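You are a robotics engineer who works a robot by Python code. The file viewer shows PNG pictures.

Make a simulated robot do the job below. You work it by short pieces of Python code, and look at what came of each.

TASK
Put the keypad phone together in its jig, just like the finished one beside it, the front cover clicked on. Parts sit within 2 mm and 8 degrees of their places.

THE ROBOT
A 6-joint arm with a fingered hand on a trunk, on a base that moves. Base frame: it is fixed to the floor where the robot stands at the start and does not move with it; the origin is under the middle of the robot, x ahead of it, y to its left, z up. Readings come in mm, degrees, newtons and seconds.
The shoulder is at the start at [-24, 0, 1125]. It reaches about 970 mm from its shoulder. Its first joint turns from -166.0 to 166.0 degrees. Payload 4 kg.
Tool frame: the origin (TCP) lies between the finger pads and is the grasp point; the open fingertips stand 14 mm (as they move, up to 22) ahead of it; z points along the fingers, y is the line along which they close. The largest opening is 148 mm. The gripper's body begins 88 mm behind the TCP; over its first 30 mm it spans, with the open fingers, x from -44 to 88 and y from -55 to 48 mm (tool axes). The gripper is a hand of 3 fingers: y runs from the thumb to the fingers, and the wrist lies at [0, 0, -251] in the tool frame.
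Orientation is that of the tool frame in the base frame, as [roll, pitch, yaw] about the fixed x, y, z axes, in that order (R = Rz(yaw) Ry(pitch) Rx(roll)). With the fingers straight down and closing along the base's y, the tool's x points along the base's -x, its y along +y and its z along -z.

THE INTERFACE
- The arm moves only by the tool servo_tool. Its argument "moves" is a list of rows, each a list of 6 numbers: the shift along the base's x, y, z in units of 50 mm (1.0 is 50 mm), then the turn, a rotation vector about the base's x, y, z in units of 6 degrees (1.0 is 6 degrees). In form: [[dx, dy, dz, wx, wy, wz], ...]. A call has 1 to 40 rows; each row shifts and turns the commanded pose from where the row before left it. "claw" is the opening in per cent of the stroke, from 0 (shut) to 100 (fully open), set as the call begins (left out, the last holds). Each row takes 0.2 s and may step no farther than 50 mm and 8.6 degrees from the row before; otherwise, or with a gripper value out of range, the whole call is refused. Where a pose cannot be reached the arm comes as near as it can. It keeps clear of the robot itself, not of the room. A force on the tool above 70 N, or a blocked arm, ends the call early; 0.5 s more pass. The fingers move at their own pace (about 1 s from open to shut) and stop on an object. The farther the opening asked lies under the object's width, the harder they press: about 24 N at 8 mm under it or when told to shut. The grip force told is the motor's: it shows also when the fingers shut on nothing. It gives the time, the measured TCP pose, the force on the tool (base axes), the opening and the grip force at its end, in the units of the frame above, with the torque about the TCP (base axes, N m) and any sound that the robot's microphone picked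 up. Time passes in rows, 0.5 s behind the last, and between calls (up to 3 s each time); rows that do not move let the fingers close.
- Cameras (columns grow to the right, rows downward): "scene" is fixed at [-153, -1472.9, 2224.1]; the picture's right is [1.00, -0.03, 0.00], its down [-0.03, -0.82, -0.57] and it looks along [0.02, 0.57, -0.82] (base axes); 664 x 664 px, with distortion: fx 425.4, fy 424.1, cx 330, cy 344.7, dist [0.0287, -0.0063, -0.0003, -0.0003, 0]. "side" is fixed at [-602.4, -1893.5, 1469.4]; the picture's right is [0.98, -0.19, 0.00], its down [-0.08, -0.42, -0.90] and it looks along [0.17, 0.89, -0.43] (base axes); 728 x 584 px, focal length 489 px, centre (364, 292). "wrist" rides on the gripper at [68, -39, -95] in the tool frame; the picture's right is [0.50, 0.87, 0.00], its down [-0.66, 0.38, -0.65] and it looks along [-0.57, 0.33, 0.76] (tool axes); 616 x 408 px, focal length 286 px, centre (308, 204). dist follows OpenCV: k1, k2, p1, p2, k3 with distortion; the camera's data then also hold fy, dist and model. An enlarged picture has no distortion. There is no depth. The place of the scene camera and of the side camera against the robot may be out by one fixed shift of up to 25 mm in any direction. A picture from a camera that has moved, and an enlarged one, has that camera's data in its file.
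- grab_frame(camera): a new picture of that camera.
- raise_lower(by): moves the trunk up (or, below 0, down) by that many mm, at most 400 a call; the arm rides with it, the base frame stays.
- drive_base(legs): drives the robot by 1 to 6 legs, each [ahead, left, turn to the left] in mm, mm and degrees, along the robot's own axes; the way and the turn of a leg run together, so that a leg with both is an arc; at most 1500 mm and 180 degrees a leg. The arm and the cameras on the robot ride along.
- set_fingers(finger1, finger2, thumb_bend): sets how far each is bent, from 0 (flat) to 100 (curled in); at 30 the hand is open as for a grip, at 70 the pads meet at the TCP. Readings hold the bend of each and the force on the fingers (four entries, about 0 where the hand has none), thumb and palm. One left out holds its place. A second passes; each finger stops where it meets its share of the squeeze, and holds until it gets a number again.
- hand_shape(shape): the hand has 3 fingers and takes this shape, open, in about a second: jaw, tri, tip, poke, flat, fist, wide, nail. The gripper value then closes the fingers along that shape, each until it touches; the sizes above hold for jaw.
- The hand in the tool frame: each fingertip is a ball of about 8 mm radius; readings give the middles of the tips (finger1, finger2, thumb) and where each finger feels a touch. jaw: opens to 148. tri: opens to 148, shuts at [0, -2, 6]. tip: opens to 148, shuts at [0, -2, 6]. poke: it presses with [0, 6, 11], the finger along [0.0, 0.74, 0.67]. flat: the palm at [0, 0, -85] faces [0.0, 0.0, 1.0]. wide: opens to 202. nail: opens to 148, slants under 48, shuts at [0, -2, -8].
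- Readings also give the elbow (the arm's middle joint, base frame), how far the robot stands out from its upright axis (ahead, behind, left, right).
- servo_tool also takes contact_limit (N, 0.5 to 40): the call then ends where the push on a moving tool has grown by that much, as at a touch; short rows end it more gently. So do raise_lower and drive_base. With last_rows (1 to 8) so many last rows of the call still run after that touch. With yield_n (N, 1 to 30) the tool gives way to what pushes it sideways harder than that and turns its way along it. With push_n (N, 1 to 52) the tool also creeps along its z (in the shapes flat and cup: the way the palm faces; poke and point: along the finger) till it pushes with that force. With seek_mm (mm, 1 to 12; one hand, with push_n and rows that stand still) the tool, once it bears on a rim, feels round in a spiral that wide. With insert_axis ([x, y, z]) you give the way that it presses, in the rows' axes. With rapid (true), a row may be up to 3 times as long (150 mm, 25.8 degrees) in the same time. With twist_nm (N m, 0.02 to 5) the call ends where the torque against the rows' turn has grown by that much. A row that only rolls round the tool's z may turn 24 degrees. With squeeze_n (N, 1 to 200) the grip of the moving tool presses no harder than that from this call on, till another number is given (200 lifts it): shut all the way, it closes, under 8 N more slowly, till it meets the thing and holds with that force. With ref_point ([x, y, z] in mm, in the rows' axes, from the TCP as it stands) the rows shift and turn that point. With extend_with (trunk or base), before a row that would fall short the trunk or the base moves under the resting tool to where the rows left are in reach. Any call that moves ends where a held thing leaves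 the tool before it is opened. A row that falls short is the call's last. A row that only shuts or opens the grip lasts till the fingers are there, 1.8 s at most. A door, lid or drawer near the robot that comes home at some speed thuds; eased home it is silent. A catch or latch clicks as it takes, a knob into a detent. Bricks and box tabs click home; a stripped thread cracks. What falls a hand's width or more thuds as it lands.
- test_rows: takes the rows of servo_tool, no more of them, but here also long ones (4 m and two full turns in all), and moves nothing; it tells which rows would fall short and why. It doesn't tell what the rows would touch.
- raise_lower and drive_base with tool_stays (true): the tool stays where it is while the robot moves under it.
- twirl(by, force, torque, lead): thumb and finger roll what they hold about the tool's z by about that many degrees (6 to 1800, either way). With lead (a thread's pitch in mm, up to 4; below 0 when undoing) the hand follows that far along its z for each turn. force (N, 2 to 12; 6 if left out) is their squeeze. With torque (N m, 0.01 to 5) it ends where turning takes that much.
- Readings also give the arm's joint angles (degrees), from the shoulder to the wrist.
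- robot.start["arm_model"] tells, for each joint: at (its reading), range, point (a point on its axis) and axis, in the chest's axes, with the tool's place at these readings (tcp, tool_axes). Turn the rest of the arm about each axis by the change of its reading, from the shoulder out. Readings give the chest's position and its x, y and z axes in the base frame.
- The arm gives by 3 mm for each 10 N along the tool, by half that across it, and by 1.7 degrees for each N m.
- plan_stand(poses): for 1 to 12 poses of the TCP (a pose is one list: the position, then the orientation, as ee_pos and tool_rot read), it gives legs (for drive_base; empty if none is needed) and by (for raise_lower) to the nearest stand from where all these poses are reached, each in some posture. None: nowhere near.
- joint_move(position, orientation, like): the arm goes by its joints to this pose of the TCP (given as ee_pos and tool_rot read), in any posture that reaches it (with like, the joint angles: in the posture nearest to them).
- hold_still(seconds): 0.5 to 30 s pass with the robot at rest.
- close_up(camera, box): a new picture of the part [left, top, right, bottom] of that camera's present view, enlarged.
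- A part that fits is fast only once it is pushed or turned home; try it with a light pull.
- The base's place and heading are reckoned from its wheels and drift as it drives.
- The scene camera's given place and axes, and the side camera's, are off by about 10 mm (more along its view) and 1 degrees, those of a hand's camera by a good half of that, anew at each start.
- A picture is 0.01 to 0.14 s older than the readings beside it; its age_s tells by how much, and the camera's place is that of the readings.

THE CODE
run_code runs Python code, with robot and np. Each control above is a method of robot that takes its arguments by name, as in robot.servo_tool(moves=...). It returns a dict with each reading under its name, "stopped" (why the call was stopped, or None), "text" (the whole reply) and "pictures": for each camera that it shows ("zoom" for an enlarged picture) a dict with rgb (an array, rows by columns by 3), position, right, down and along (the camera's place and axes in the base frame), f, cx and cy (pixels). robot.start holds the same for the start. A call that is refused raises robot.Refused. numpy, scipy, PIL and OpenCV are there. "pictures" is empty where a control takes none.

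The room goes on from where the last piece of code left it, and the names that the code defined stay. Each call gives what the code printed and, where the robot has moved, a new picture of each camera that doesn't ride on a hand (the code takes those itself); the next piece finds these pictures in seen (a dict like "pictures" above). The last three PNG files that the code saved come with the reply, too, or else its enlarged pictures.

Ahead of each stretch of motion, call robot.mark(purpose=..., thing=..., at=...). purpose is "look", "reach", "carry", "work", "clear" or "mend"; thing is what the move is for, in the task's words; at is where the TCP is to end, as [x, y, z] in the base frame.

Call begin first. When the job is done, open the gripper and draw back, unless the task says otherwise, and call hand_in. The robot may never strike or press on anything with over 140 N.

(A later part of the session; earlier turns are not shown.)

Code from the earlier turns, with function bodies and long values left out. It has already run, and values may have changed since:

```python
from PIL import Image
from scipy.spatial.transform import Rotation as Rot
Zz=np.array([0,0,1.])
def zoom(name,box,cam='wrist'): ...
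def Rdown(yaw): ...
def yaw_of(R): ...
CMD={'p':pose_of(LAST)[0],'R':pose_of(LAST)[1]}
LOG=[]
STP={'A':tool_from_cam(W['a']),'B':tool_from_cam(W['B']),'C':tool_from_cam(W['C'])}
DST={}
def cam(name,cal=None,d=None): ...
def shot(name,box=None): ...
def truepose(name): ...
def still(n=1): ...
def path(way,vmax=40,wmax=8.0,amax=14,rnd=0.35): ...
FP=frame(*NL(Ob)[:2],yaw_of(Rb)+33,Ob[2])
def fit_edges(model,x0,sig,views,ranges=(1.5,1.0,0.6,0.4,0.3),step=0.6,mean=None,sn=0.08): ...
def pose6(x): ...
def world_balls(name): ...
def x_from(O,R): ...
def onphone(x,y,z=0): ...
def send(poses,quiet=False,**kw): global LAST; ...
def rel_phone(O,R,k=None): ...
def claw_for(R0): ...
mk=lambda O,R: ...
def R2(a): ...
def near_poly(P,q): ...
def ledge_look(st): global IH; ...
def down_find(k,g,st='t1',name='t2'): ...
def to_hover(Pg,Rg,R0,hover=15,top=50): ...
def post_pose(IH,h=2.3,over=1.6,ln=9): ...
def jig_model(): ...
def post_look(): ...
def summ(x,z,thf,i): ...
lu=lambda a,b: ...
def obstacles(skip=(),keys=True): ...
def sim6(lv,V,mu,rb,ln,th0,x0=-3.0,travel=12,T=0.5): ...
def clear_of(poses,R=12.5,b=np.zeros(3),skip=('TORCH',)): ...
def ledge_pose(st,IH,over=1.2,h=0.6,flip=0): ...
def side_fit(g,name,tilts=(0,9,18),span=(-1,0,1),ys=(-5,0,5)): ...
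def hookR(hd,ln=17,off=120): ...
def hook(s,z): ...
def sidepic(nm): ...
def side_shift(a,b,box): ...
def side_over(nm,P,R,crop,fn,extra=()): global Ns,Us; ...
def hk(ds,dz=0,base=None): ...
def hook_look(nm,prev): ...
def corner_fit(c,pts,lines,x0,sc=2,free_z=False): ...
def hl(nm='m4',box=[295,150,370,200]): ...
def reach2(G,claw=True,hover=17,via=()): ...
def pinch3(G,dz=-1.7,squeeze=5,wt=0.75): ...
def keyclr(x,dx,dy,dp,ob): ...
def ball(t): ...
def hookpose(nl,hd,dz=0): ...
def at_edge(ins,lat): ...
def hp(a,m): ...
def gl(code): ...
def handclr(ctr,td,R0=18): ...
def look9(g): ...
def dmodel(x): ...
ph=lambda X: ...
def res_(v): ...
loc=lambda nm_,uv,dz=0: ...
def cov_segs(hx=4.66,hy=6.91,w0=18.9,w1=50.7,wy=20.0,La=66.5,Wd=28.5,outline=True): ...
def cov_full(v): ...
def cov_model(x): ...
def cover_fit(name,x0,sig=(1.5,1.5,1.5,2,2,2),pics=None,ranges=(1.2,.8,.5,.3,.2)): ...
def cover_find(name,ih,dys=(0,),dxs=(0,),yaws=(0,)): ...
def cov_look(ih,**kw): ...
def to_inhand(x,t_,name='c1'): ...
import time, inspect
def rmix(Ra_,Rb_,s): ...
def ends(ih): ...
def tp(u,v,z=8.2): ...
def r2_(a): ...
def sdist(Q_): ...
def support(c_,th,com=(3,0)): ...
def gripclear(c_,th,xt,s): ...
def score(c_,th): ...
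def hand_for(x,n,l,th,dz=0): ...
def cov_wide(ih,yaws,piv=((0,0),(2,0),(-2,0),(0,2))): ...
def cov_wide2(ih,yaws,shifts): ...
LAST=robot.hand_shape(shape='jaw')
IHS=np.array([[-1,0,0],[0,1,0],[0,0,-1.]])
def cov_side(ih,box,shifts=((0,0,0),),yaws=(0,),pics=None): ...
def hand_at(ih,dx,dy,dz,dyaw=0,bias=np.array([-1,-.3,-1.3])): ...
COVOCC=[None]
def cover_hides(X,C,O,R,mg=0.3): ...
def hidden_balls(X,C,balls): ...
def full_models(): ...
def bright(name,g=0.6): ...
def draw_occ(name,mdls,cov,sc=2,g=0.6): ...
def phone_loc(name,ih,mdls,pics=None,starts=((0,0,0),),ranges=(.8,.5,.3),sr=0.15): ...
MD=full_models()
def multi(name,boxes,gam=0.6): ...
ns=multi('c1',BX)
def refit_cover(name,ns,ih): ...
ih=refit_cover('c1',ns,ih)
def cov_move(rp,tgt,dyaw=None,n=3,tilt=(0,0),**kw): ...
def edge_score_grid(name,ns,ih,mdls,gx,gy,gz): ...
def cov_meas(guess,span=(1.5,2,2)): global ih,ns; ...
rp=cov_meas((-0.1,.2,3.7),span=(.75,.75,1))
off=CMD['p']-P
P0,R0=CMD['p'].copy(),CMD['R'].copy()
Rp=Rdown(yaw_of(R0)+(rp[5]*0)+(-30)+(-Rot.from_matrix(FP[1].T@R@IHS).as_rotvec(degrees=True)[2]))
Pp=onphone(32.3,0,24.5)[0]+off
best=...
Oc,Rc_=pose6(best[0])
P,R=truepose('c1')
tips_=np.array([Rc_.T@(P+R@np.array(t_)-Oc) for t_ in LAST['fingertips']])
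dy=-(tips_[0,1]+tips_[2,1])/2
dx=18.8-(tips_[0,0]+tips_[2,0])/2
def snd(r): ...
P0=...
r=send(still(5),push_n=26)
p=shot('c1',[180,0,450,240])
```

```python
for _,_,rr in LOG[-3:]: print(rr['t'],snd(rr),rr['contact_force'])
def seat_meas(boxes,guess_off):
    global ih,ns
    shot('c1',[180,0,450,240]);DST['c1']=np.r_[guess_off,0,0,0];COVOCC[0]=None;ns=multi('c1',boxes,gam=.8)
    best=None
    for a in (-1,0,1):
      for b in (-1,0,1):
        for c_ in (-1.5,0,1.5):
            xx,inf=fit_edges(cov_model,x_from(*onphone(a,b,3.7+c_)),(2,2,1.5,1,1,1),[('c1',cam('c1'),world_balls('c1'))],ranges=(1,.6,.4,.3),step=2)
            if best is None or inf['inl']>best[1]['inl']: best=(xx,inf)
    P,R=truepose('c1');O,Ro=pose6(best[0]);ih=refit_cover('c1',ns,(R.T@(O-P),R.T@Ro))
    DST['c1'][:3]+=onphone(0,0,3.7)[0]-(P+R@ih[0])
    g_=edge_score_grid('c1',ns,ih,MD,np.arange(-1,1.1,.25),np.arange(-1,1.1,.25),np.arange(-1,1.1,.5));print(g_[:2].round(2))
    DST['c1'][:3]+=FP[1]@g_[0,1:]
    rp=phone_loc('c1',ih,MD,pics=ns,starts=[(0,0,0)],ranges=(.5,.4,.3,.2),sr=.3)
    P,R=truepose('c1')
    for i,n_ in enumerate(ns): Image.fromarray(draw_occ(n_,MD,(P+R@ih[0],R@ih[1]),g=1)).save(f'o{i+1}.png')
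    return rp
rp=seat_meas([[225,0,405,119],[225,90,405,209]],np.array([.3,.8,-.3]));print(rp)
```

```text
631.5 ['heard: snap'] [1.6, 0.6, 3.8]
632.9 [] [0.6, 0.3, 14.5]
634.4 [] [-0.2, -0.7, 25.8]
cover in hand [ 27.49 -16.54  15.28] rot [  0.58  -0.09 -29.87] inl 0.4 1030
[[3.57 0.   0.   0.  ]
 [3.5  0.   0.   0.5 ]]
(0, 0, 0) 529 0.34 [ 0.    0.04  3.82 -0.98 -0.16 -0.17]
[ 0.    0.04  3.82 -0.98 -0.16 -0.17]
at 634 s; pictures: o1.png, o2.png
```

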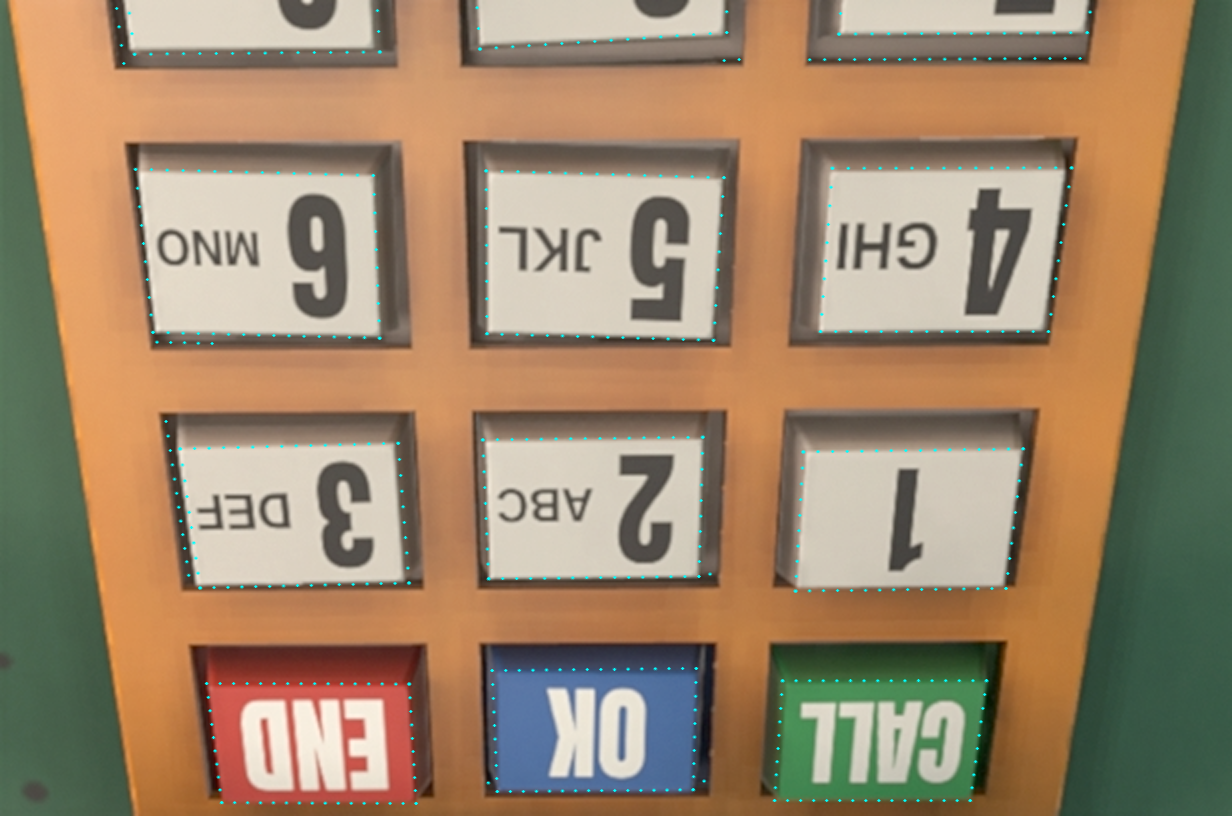

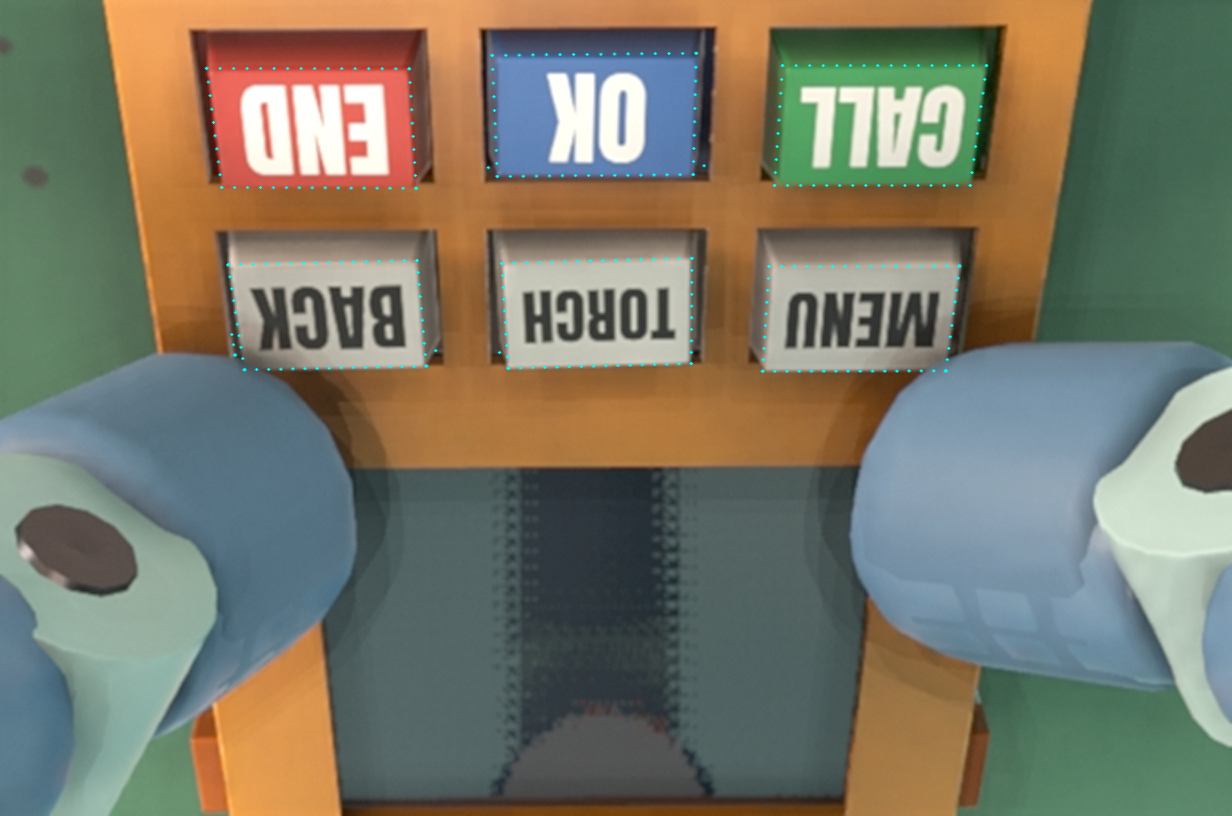

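```python
P0,R0=CMD['p'].copy(),CMD['R'].copy()
Pe=P0+Zz*125+FP[1]@np.array([-50,0,0])
robot.mark(purpose='clear',thing='keypad phone',at=[float(v) for v in Pe])
r=send([(P0+Zz*z,R0) for z in (4,11,22)]);print(snd(r))
r=send(path([(Pe,R0)],vmax=30,amax=10),claw=100);print(snd(r))
r=send(still(1)) if r['finger_gap']<140 else r
p=shot('w0');Image.fromarray(p['rgb']).resize((1232,816),Image.LANCZOS).save('o1.png')
p=zoom('s1',[570,198,625,240],'side');Image.fromarray(p['rgb']).save('o2.png')
p=zoom('s1',[488,243,546,301],'scene');Image.fromarray(p['rgb']).save('o3.png')
```

```text
t 635.5 stop None NL [698.33 314.95  59.57] F [-0.7, -0.1, 0.5] gap 38.7 gf 0.0 ff [0.1, 0.0, 0.0] tips [[25.0, 14.2, 5.3], [-24.8, 13.8, 6.1], [-0.1, -28.3, 6.4]] touch None
[]
t 637.4 stop None NL [649.99 315.39 163.47] F [0.2, -0.1, 0.2] gap 146.8 gf 0.0 ff [0.0, 0.0, 0.0] tips [[71.6, 40.7, 6.2], [-72.0, 39.6, 6.4], [0.4, -81.4, 5.5]] touch None
[]
at 637 s; pictures: scene, side, o1.png, o2.png, o3.png
```

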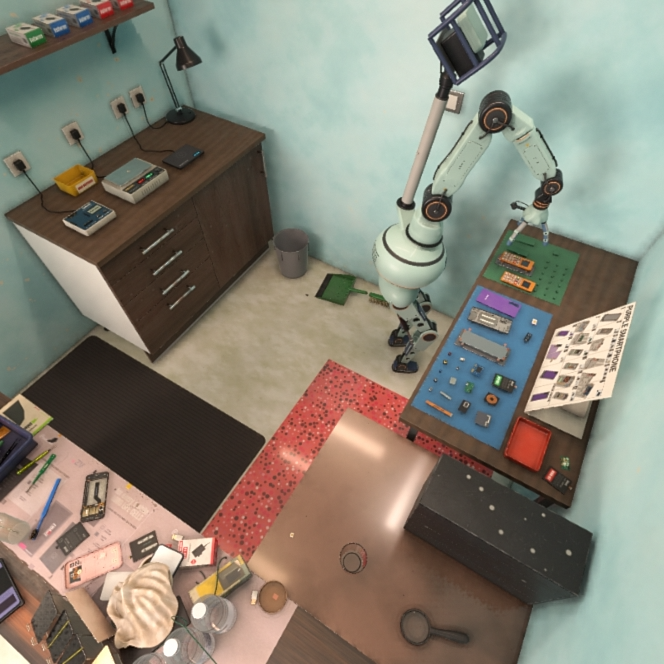

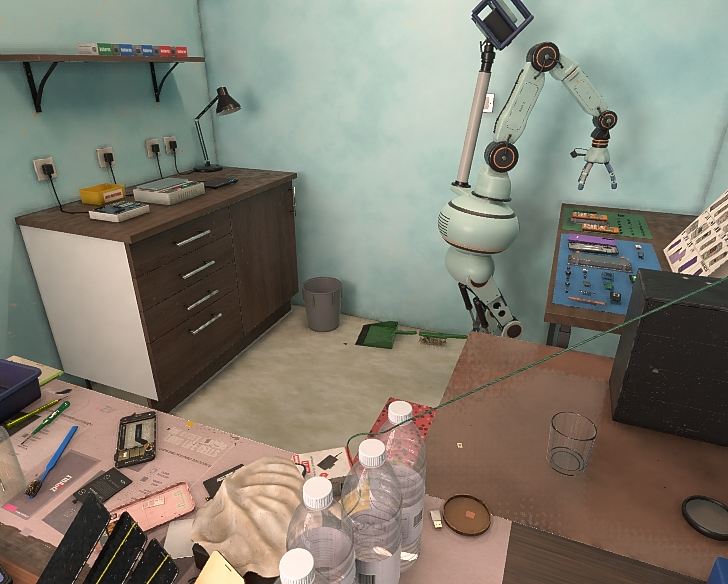

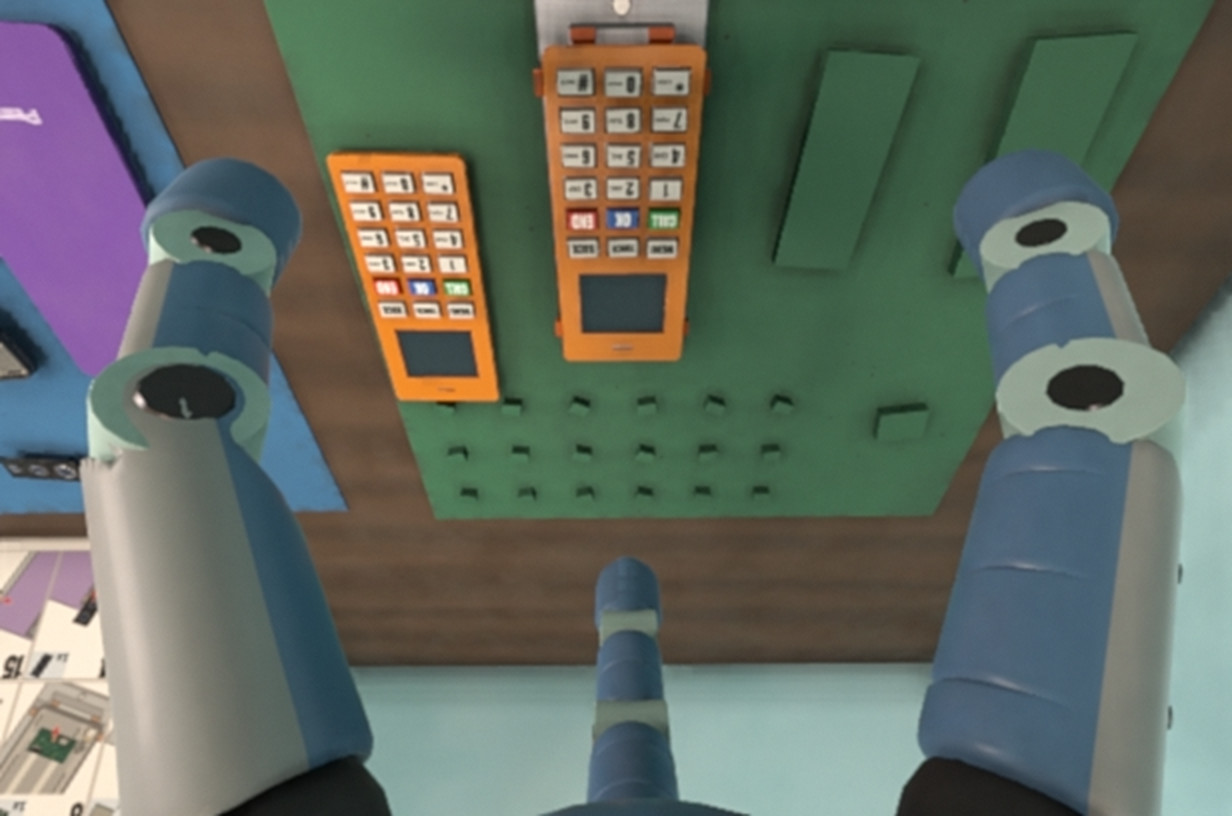

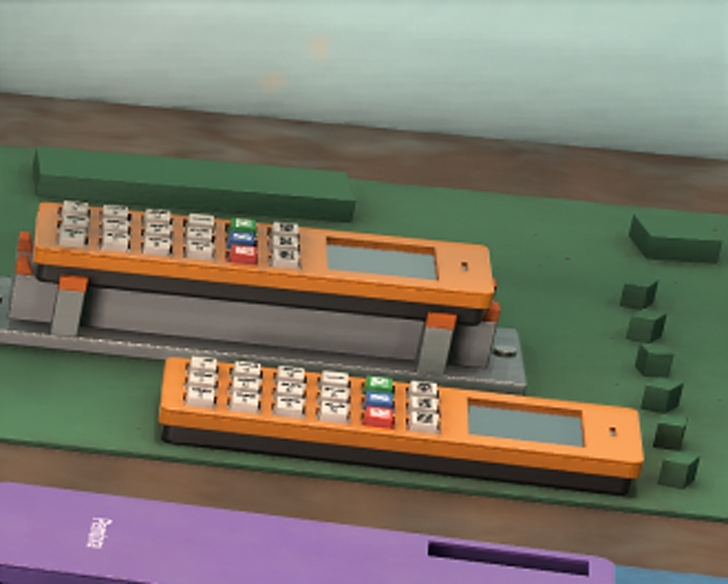

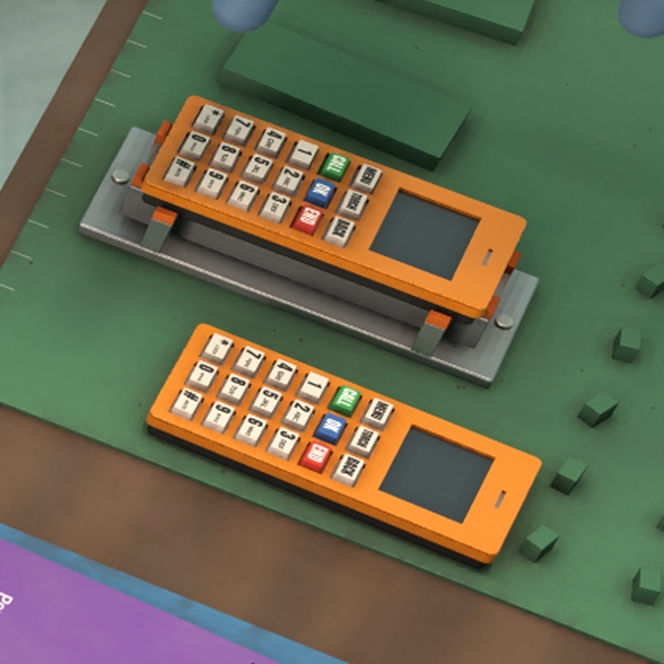

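```python
a=zoom('f1',[255,15,365,185])['rgb'];b=zoom('f2',[155,70,265,210])['rgb']
pa=zoom('f1',[240,20,400,135]);pb=zoom('f2',[140,70,280,170])
Image.fromarray(np.hstack([pa['rgb'][::-1,::-1],pb['rgb'][::-1,::-1]])).save('o1.png')
pa=zoom('f3',[570,208,612,226],'side');pb=zoom('f4',[580,221,622,239],'side')
Image.fromarray(np.vstack([pa['rgb'],pb['rgb']])).save('o2.png')
print([(rr['t'],snd(rr)) for _,_,rr in LOG if snd(rr)], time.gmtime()[3:5])
```

```text
[(631.5, ['heard: snap'])] (7, 30)
at 637 s; pictures: o1.png, o2.png
```

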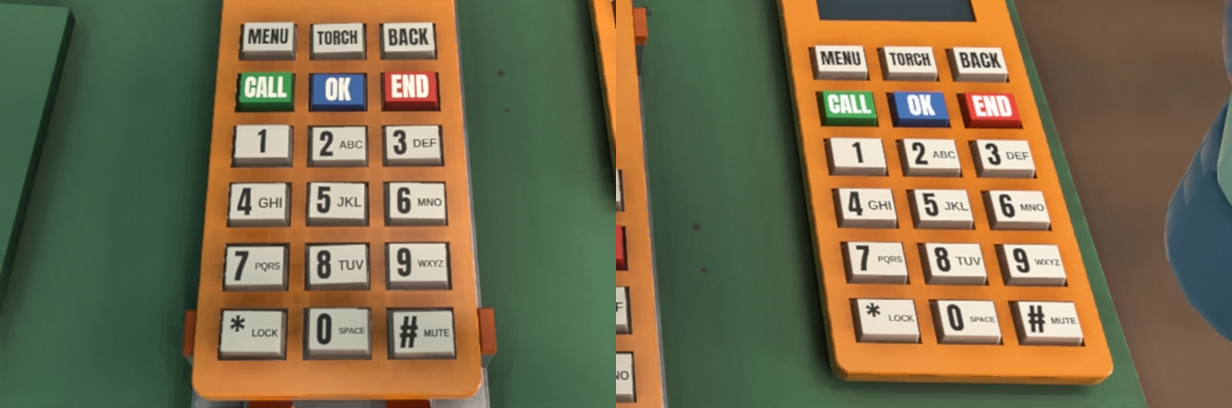

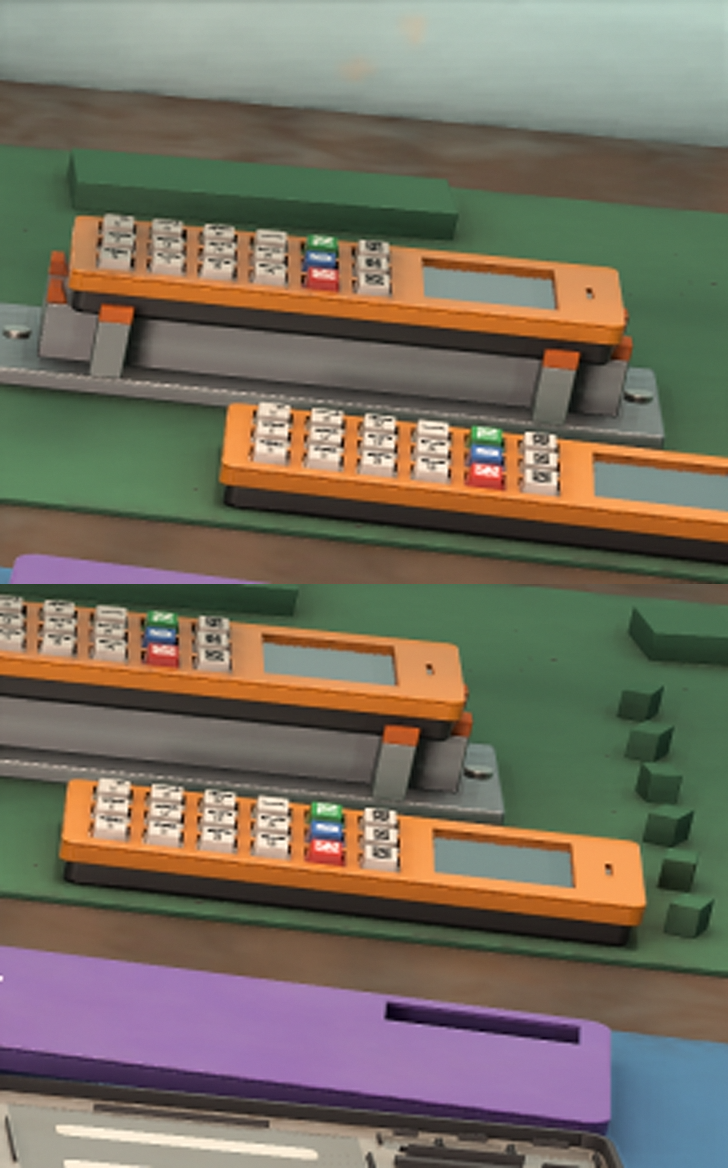

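Request:
hand_in()

```text
Handed in.
```

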